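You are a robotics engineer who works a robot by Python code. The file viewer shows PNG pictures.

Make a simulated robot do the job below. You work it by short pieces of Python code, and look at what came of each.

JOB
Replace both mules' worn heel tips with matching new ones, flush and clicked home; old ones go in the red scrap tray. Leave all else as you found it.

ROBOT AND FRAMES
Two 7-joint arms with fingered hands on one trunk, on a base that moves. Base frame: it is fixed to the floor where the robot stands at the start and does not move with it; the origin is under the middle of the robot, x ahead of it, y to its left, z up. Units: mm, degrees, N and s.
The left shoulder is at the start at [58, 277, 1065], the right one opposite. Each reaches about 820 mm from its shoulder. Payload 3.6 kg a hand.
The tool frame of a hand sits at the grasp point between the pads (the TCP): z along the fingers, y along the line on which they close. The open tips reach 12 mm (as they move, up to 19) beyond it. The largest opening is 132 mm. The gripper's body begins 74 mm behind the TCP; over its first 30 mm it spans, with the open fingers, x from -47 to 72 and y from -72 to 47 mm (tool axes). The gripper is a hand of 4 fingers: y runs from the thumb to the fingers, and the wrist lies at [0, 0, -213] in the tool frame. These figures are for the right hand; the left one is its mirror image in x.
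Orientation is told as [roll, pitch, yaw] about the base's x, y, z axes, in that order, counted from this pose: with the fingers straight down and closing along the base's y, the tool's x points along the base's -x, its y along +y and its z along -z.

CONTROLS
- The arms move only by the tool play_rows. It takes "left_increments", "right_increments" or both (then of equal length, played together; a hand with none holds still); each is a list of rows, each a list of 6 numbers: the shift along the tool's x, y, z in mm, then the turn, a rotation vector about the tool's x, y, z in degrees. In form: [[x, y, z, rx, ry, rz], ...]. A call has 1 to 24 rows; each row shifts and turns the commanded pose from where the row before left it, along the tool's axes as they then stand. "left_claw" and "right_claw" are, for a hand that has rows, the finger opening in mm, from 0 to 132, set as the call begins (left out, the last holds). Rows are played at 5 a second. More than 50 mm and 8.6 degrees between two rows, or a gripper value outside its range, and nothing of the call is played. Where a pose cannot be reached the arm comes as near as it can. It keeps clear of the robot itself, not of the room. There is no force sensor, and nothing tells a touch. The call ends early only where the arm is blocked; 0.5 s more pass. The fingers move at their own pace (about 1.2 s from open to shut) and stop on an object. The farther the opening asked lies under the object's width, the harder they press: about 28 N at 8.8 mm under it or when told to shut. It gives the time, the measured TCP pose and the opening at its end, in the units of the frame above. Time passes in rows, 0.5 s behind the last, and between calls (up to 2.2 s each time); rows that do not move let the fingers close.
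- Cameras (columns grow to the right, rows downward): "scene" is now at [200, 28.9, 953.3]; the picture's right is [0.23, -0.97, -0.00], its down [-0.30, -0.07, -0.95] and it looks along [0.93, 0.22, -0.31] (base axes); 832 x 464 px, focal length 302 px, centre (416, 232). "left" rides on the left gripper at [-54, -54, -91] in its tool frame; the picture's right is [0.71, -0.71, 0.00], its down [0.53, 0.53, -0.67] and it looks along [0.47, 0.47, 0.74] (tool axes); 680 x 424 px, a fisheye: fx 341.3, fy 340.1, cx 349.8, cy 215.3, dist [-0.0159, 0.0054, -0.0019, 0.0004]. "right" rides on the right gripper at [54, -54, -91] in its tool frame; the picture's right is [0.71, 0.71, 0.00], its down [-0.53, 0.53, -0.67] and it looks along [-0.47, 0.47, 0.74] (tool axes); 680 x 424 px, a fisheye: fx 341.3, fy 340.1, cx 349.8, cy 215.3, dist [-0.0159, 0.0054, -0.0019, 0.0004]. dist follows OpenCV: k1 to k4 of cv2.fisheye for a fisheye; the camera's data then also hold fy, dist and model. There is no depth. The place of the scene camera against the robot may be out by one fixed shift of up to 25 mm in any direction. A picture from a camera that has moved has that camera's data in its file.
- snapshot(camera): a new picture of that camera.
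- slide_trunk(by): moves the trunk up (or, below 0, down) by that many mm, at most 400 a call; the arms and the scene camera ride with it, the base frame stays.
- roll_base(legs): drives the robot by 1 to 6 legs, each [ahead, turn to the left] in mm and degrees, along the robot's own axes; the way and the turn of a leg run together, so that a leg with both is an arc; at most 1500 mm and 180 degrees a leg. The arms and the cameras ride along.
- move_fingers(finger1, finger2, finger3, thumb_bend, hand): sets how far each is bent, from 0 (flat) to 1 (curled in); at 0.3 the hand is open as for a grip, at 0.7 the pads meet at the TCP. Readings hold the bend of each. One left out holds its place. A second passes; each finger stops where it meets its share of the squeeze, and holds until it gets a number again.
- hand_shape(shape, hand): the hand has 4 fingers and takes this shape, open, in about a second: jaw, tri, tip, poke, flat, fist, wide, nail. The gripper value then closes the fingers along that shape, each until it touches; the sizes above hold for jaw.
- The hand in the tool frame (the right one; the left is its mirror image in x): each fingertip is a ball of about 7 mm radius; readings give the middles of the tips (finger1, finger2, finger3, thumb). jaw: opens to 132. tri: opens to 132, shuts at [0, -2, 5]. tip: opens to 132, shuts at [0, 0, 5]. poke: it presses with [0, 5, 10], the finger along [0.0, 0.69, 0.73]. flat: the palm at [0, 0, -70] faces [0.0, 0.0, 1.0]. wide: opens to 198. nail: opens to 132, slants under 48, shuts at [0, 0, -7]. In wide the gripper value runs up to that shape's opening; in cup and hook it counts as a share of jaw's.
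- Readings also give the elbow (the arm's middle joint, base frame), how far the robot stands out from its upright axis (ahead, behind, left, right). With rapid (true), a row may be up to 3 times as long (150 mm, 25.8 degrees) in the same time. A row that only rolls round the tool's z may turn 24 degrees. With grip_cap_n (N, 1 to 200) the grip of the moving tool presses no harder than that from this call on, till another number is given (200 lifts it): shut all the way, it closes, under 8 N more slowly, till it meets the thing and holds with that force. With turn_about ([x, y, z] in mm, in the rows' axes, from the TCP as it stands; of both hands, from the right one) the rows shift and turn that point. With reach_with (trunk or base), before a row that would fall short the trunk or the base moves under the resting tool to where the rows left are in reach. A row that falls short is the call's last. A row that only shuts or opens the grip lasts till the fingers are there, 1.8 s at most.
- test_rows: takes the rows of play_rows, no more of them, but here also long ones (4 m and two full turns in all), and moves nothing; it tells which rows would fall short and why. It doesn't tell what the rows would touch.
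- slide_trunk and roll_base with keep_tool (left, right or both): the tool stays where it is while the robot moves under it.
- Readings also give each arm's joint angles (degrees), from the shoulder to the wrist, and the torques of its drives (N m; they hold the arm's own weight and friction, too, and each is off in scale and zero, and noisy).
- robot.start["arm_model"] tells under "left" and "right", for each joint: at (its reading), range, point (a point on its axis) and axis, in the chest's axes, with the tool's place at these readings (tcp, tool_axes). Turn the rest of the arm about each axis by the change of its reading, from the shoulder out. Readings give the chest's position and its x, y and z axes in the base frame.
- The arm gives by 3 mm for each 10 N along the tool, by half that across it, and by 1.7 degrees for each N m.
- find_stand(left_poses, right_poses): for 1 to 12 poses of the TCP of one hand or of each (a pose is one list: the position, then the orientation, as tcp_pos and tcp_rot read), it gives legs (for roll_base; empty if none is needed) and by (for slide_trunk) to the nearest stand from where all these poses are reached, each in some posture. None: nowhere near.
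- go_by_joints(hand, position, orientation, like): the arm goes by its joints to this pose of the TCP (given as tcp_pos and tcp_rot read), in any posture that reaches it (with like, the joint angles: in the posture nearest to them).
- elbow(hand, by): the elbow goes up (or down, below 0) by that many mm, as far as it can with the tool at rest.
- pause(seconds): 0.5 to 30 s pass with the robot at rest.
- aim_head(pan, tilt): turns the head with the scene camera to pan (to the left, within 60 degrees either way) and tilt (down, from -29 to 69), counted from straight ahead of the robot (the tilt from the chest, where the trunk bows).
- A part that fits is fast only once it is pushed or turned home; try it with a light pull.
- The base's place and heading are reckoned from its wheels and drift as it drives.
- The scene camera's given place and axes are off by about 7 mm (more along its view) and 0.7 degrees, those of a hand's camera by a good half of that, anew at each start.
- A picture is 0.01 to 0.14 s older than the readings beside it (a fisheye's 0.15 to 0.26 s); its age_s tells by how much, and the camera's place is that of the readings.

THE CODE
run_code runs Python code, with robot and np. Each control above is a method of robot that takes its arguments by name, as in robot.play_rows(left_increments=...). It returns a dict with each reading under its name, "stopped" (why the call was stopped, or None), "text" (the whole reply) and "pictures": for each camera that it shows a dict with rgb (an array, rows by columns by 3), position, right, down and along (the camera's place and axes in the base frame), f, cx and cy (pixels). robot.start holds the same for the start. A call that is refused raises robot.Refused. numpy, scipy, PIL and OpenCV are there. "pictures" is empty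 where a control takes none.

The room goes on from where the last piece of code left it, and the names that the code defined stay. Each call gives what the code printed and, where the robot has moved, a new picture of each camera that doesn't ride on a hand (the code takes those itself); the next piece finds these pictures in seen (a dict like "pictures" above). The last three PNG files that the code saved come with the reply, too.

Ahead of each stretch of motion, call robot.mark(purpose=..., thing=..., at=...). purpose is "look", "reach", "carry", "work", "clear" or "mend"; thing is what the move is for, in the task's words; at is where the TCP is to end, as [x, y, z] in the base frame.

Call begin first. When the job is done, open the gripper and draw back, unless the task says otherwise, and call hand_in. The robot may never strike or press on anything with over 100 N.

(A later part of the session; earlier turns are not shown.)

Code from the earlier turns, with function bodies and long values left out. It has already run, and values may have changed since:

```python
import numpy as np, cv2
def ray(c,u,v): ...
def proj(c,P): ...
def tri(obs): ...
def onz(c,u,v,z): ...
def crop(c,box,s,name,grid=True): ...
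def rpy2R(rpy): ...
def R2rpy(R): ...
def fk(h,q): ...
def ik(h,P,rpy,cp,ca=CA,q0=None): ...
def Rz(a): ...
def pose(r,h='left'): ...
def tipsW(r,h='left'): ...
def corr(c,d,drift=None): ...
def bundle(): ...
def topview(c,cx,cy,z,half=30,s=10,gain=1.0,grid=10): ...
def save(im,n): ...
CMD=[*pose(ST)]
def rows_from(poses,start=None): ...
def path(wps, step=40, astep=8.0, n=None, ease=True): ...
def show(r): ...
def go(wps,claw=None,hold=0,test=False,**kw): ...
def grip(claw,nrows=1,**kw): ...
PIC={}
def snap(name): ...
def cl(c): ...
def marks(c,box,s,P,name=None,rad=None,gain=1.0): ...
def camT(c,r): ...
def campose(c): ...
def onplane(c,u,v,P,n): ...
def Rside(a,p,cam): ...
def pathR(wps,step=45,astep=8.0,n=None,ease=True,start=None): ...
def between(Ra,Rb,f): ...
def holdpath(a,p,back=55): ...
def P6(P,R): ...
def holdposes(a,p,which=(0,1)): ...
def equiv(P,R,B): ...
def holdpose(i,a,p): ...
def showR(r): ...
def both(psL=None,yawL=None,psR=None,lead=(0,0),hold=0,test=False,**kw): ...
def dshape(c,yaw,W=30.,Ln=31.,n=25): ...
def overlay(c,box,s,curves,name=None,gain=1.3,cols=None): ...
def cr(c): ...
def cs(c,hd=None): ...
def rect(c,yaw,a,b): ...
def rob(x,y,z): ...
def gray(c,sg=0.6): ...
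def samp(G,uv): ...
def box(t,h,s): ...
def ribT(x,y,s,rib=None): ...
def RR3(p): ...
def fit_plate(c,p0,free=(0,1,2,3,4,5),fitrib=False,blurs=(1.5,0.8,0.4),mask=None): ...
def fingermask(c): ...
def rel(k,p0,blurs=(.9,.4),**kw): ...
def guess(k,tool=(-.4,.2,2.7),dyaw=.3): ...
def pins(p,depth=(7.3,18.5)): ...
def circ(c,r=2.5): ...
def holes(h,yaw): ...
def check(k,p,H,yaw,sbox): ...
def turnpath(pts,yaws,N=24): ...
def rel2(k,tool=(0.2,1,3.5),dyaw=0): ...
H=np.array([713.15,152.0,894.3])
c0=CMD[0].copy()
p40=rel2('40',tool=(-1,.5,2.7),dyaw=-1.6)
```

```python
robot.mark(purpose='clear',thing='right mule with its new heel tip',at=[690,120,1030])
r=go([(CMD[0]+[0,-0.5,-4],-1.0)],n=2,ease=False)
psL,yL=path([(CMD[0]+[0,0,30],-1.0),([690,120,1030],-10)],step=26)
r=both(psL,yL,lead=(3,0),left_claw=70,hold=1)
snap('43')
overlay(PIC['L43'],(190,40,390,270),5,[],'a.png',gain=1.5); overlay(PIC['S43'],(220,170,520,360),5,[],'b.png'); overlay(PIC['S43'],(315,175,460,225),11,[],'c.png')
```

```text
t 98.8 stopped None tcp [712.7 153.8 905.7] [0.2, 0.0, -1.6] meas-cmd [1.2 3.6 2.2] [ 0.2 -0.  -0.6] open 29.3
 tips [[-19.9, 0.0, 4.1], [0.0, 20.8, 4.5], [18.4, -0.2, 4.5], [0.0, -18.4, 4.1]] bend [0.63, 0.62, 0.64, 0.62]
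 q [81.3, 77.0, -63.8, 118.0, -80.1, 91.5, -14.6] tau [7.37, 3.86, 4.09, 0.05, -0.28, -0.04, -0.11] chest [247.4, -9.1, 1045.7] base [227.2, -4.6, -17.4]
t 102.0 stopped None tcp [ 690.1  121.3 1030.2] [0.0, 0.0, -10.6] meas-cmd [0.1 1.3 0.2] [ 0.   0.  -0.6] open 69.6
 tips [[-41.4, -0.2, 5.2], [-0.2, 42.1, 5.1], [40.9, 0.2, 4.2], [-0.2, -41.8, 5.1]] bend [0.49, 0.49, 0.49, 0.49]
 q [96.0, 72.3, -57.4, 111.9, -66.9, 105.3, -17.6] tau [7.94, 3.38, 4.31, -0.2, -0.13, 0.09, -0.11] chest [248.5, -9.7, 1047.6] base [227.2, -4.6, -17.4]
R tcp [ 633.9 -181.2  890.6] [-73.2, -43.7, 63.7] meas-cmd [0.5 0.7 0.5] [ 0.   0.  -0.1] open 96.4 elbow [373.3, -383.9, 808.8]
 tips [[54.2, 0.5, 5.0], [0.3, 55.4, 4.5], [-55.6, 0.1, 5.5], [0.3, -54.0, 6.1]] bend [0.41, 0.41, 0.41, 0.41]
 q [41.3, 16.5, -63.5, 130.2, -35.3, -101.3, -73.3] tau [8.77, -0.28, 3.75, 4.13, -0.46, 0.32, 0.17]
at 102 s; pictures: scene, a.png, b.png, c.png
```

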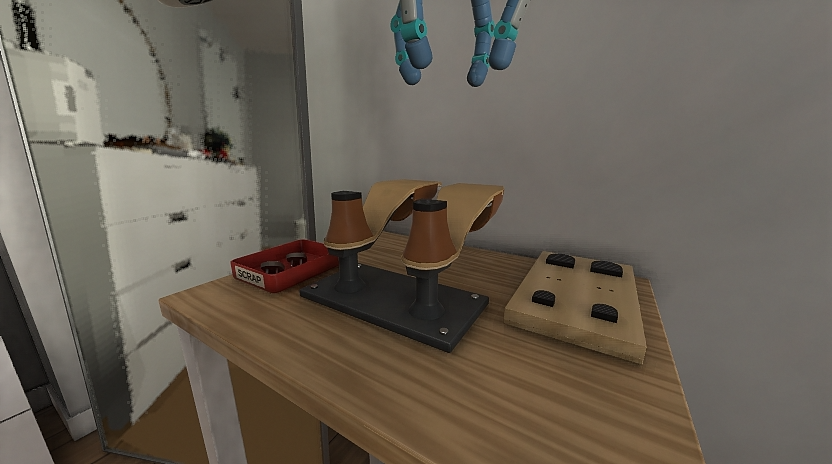

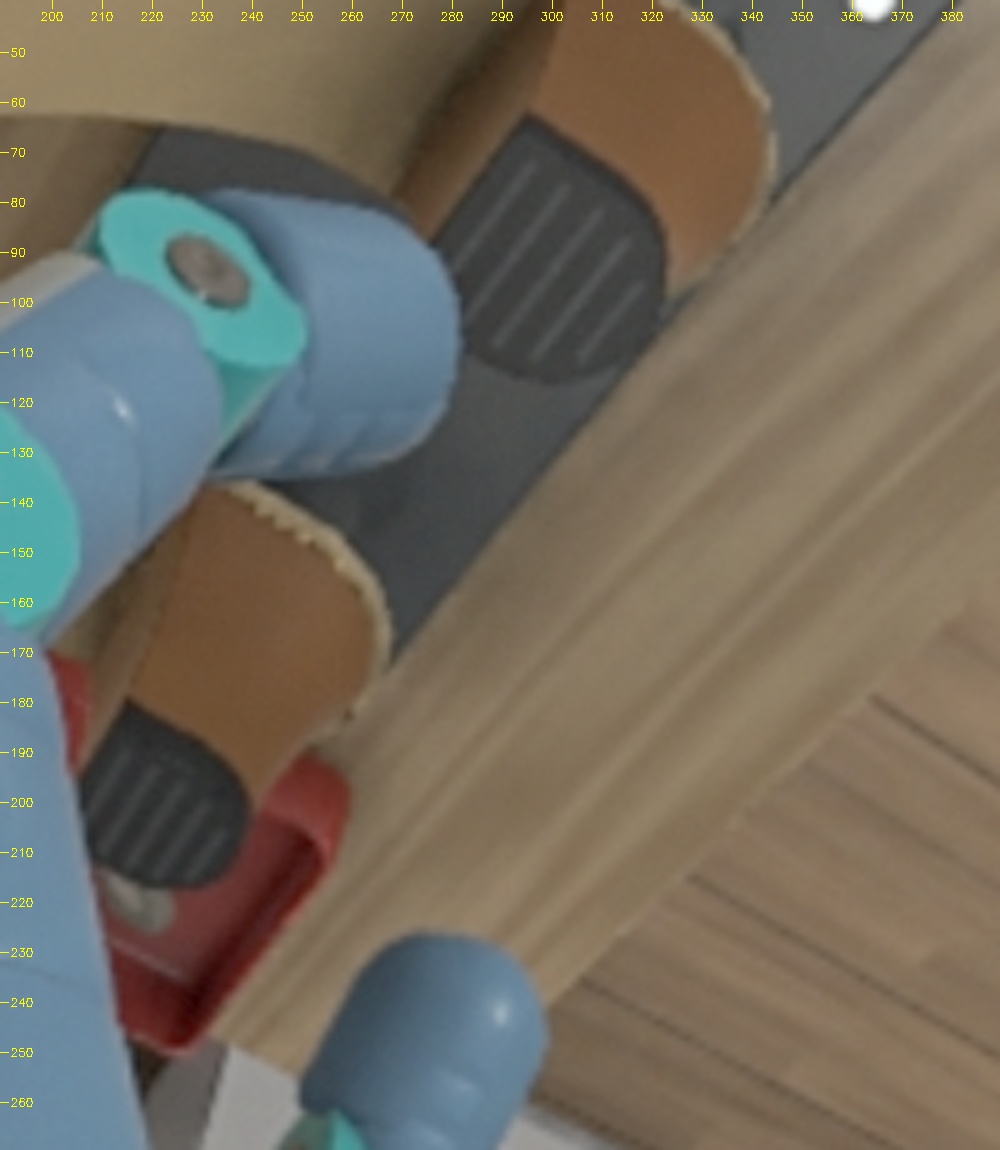

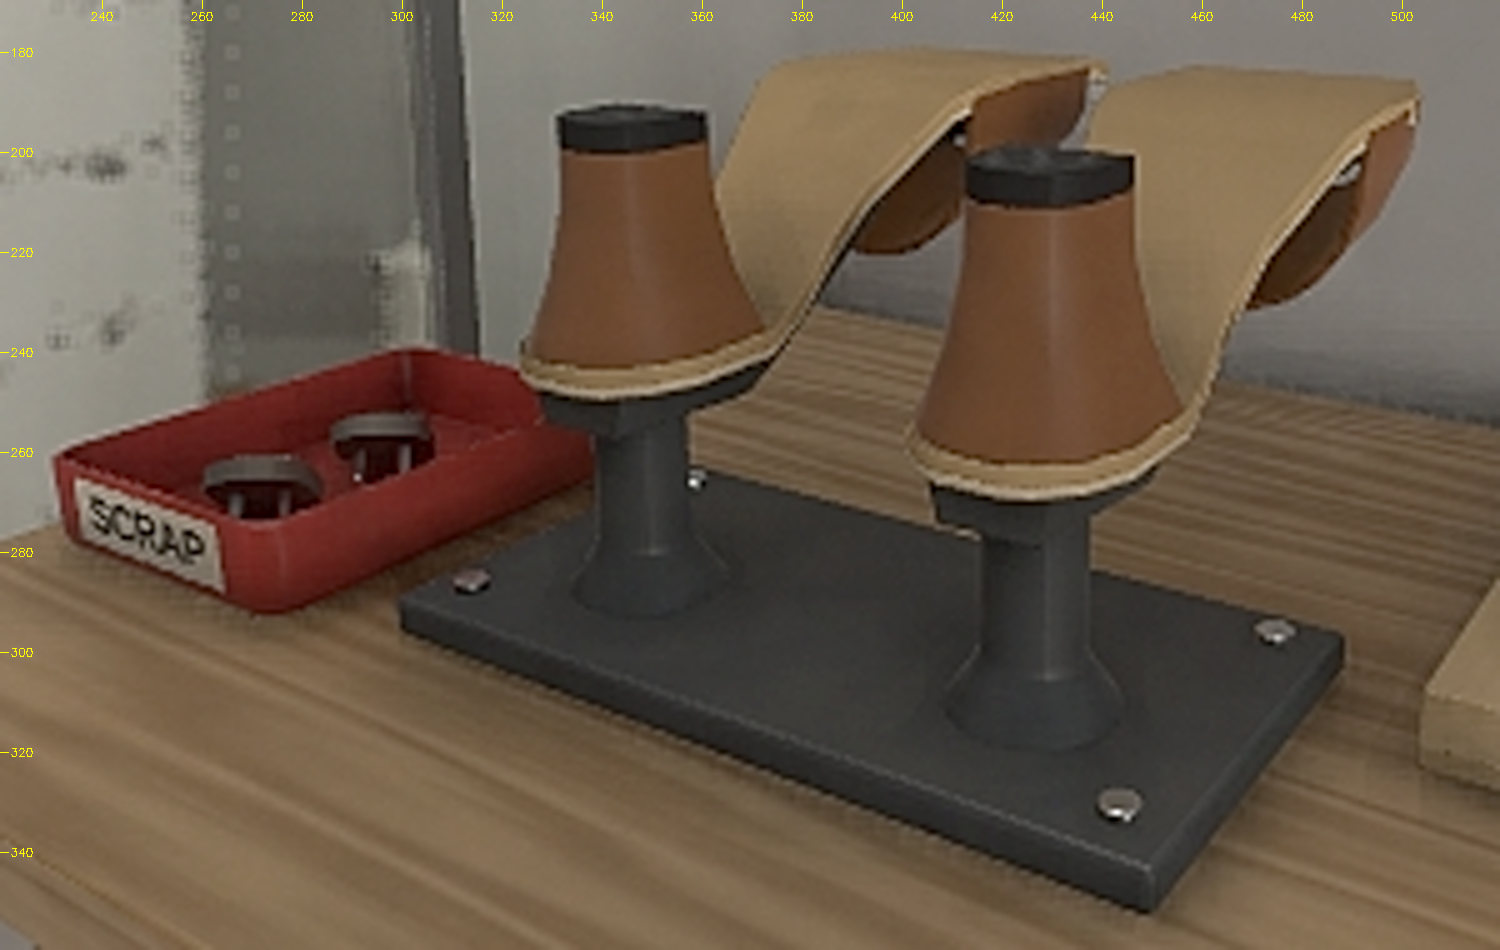

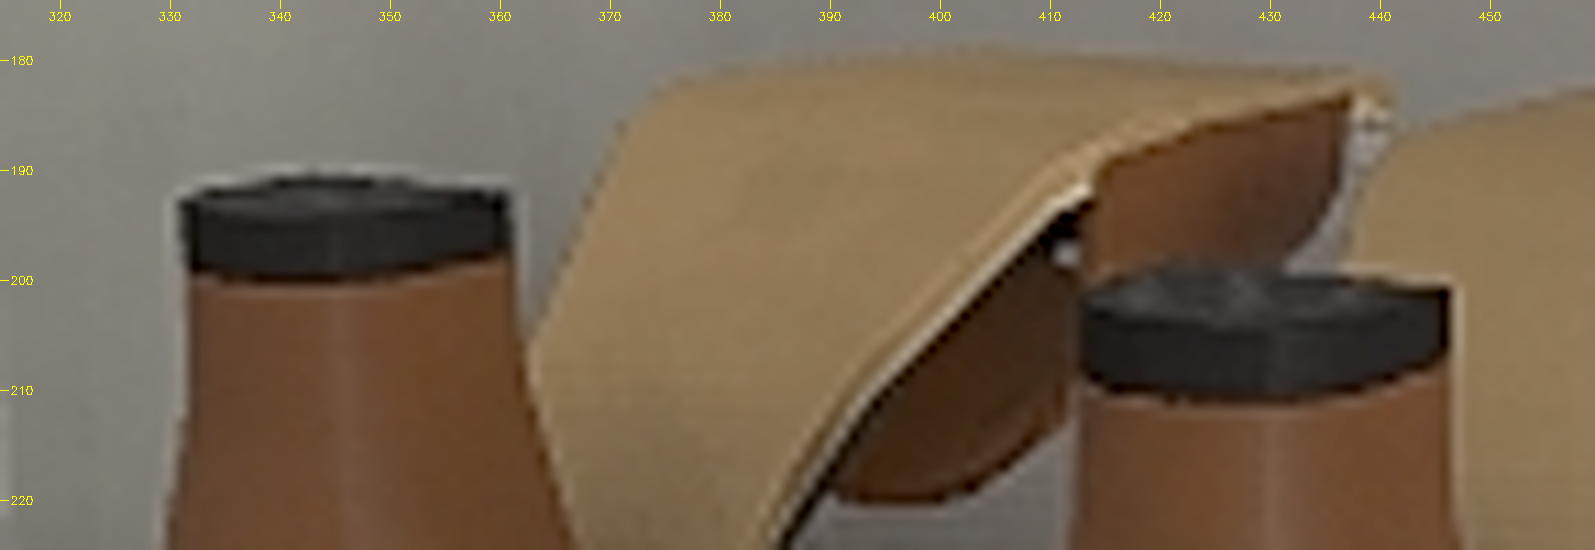

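Request:
hand_in()

```text
Handed in.
```

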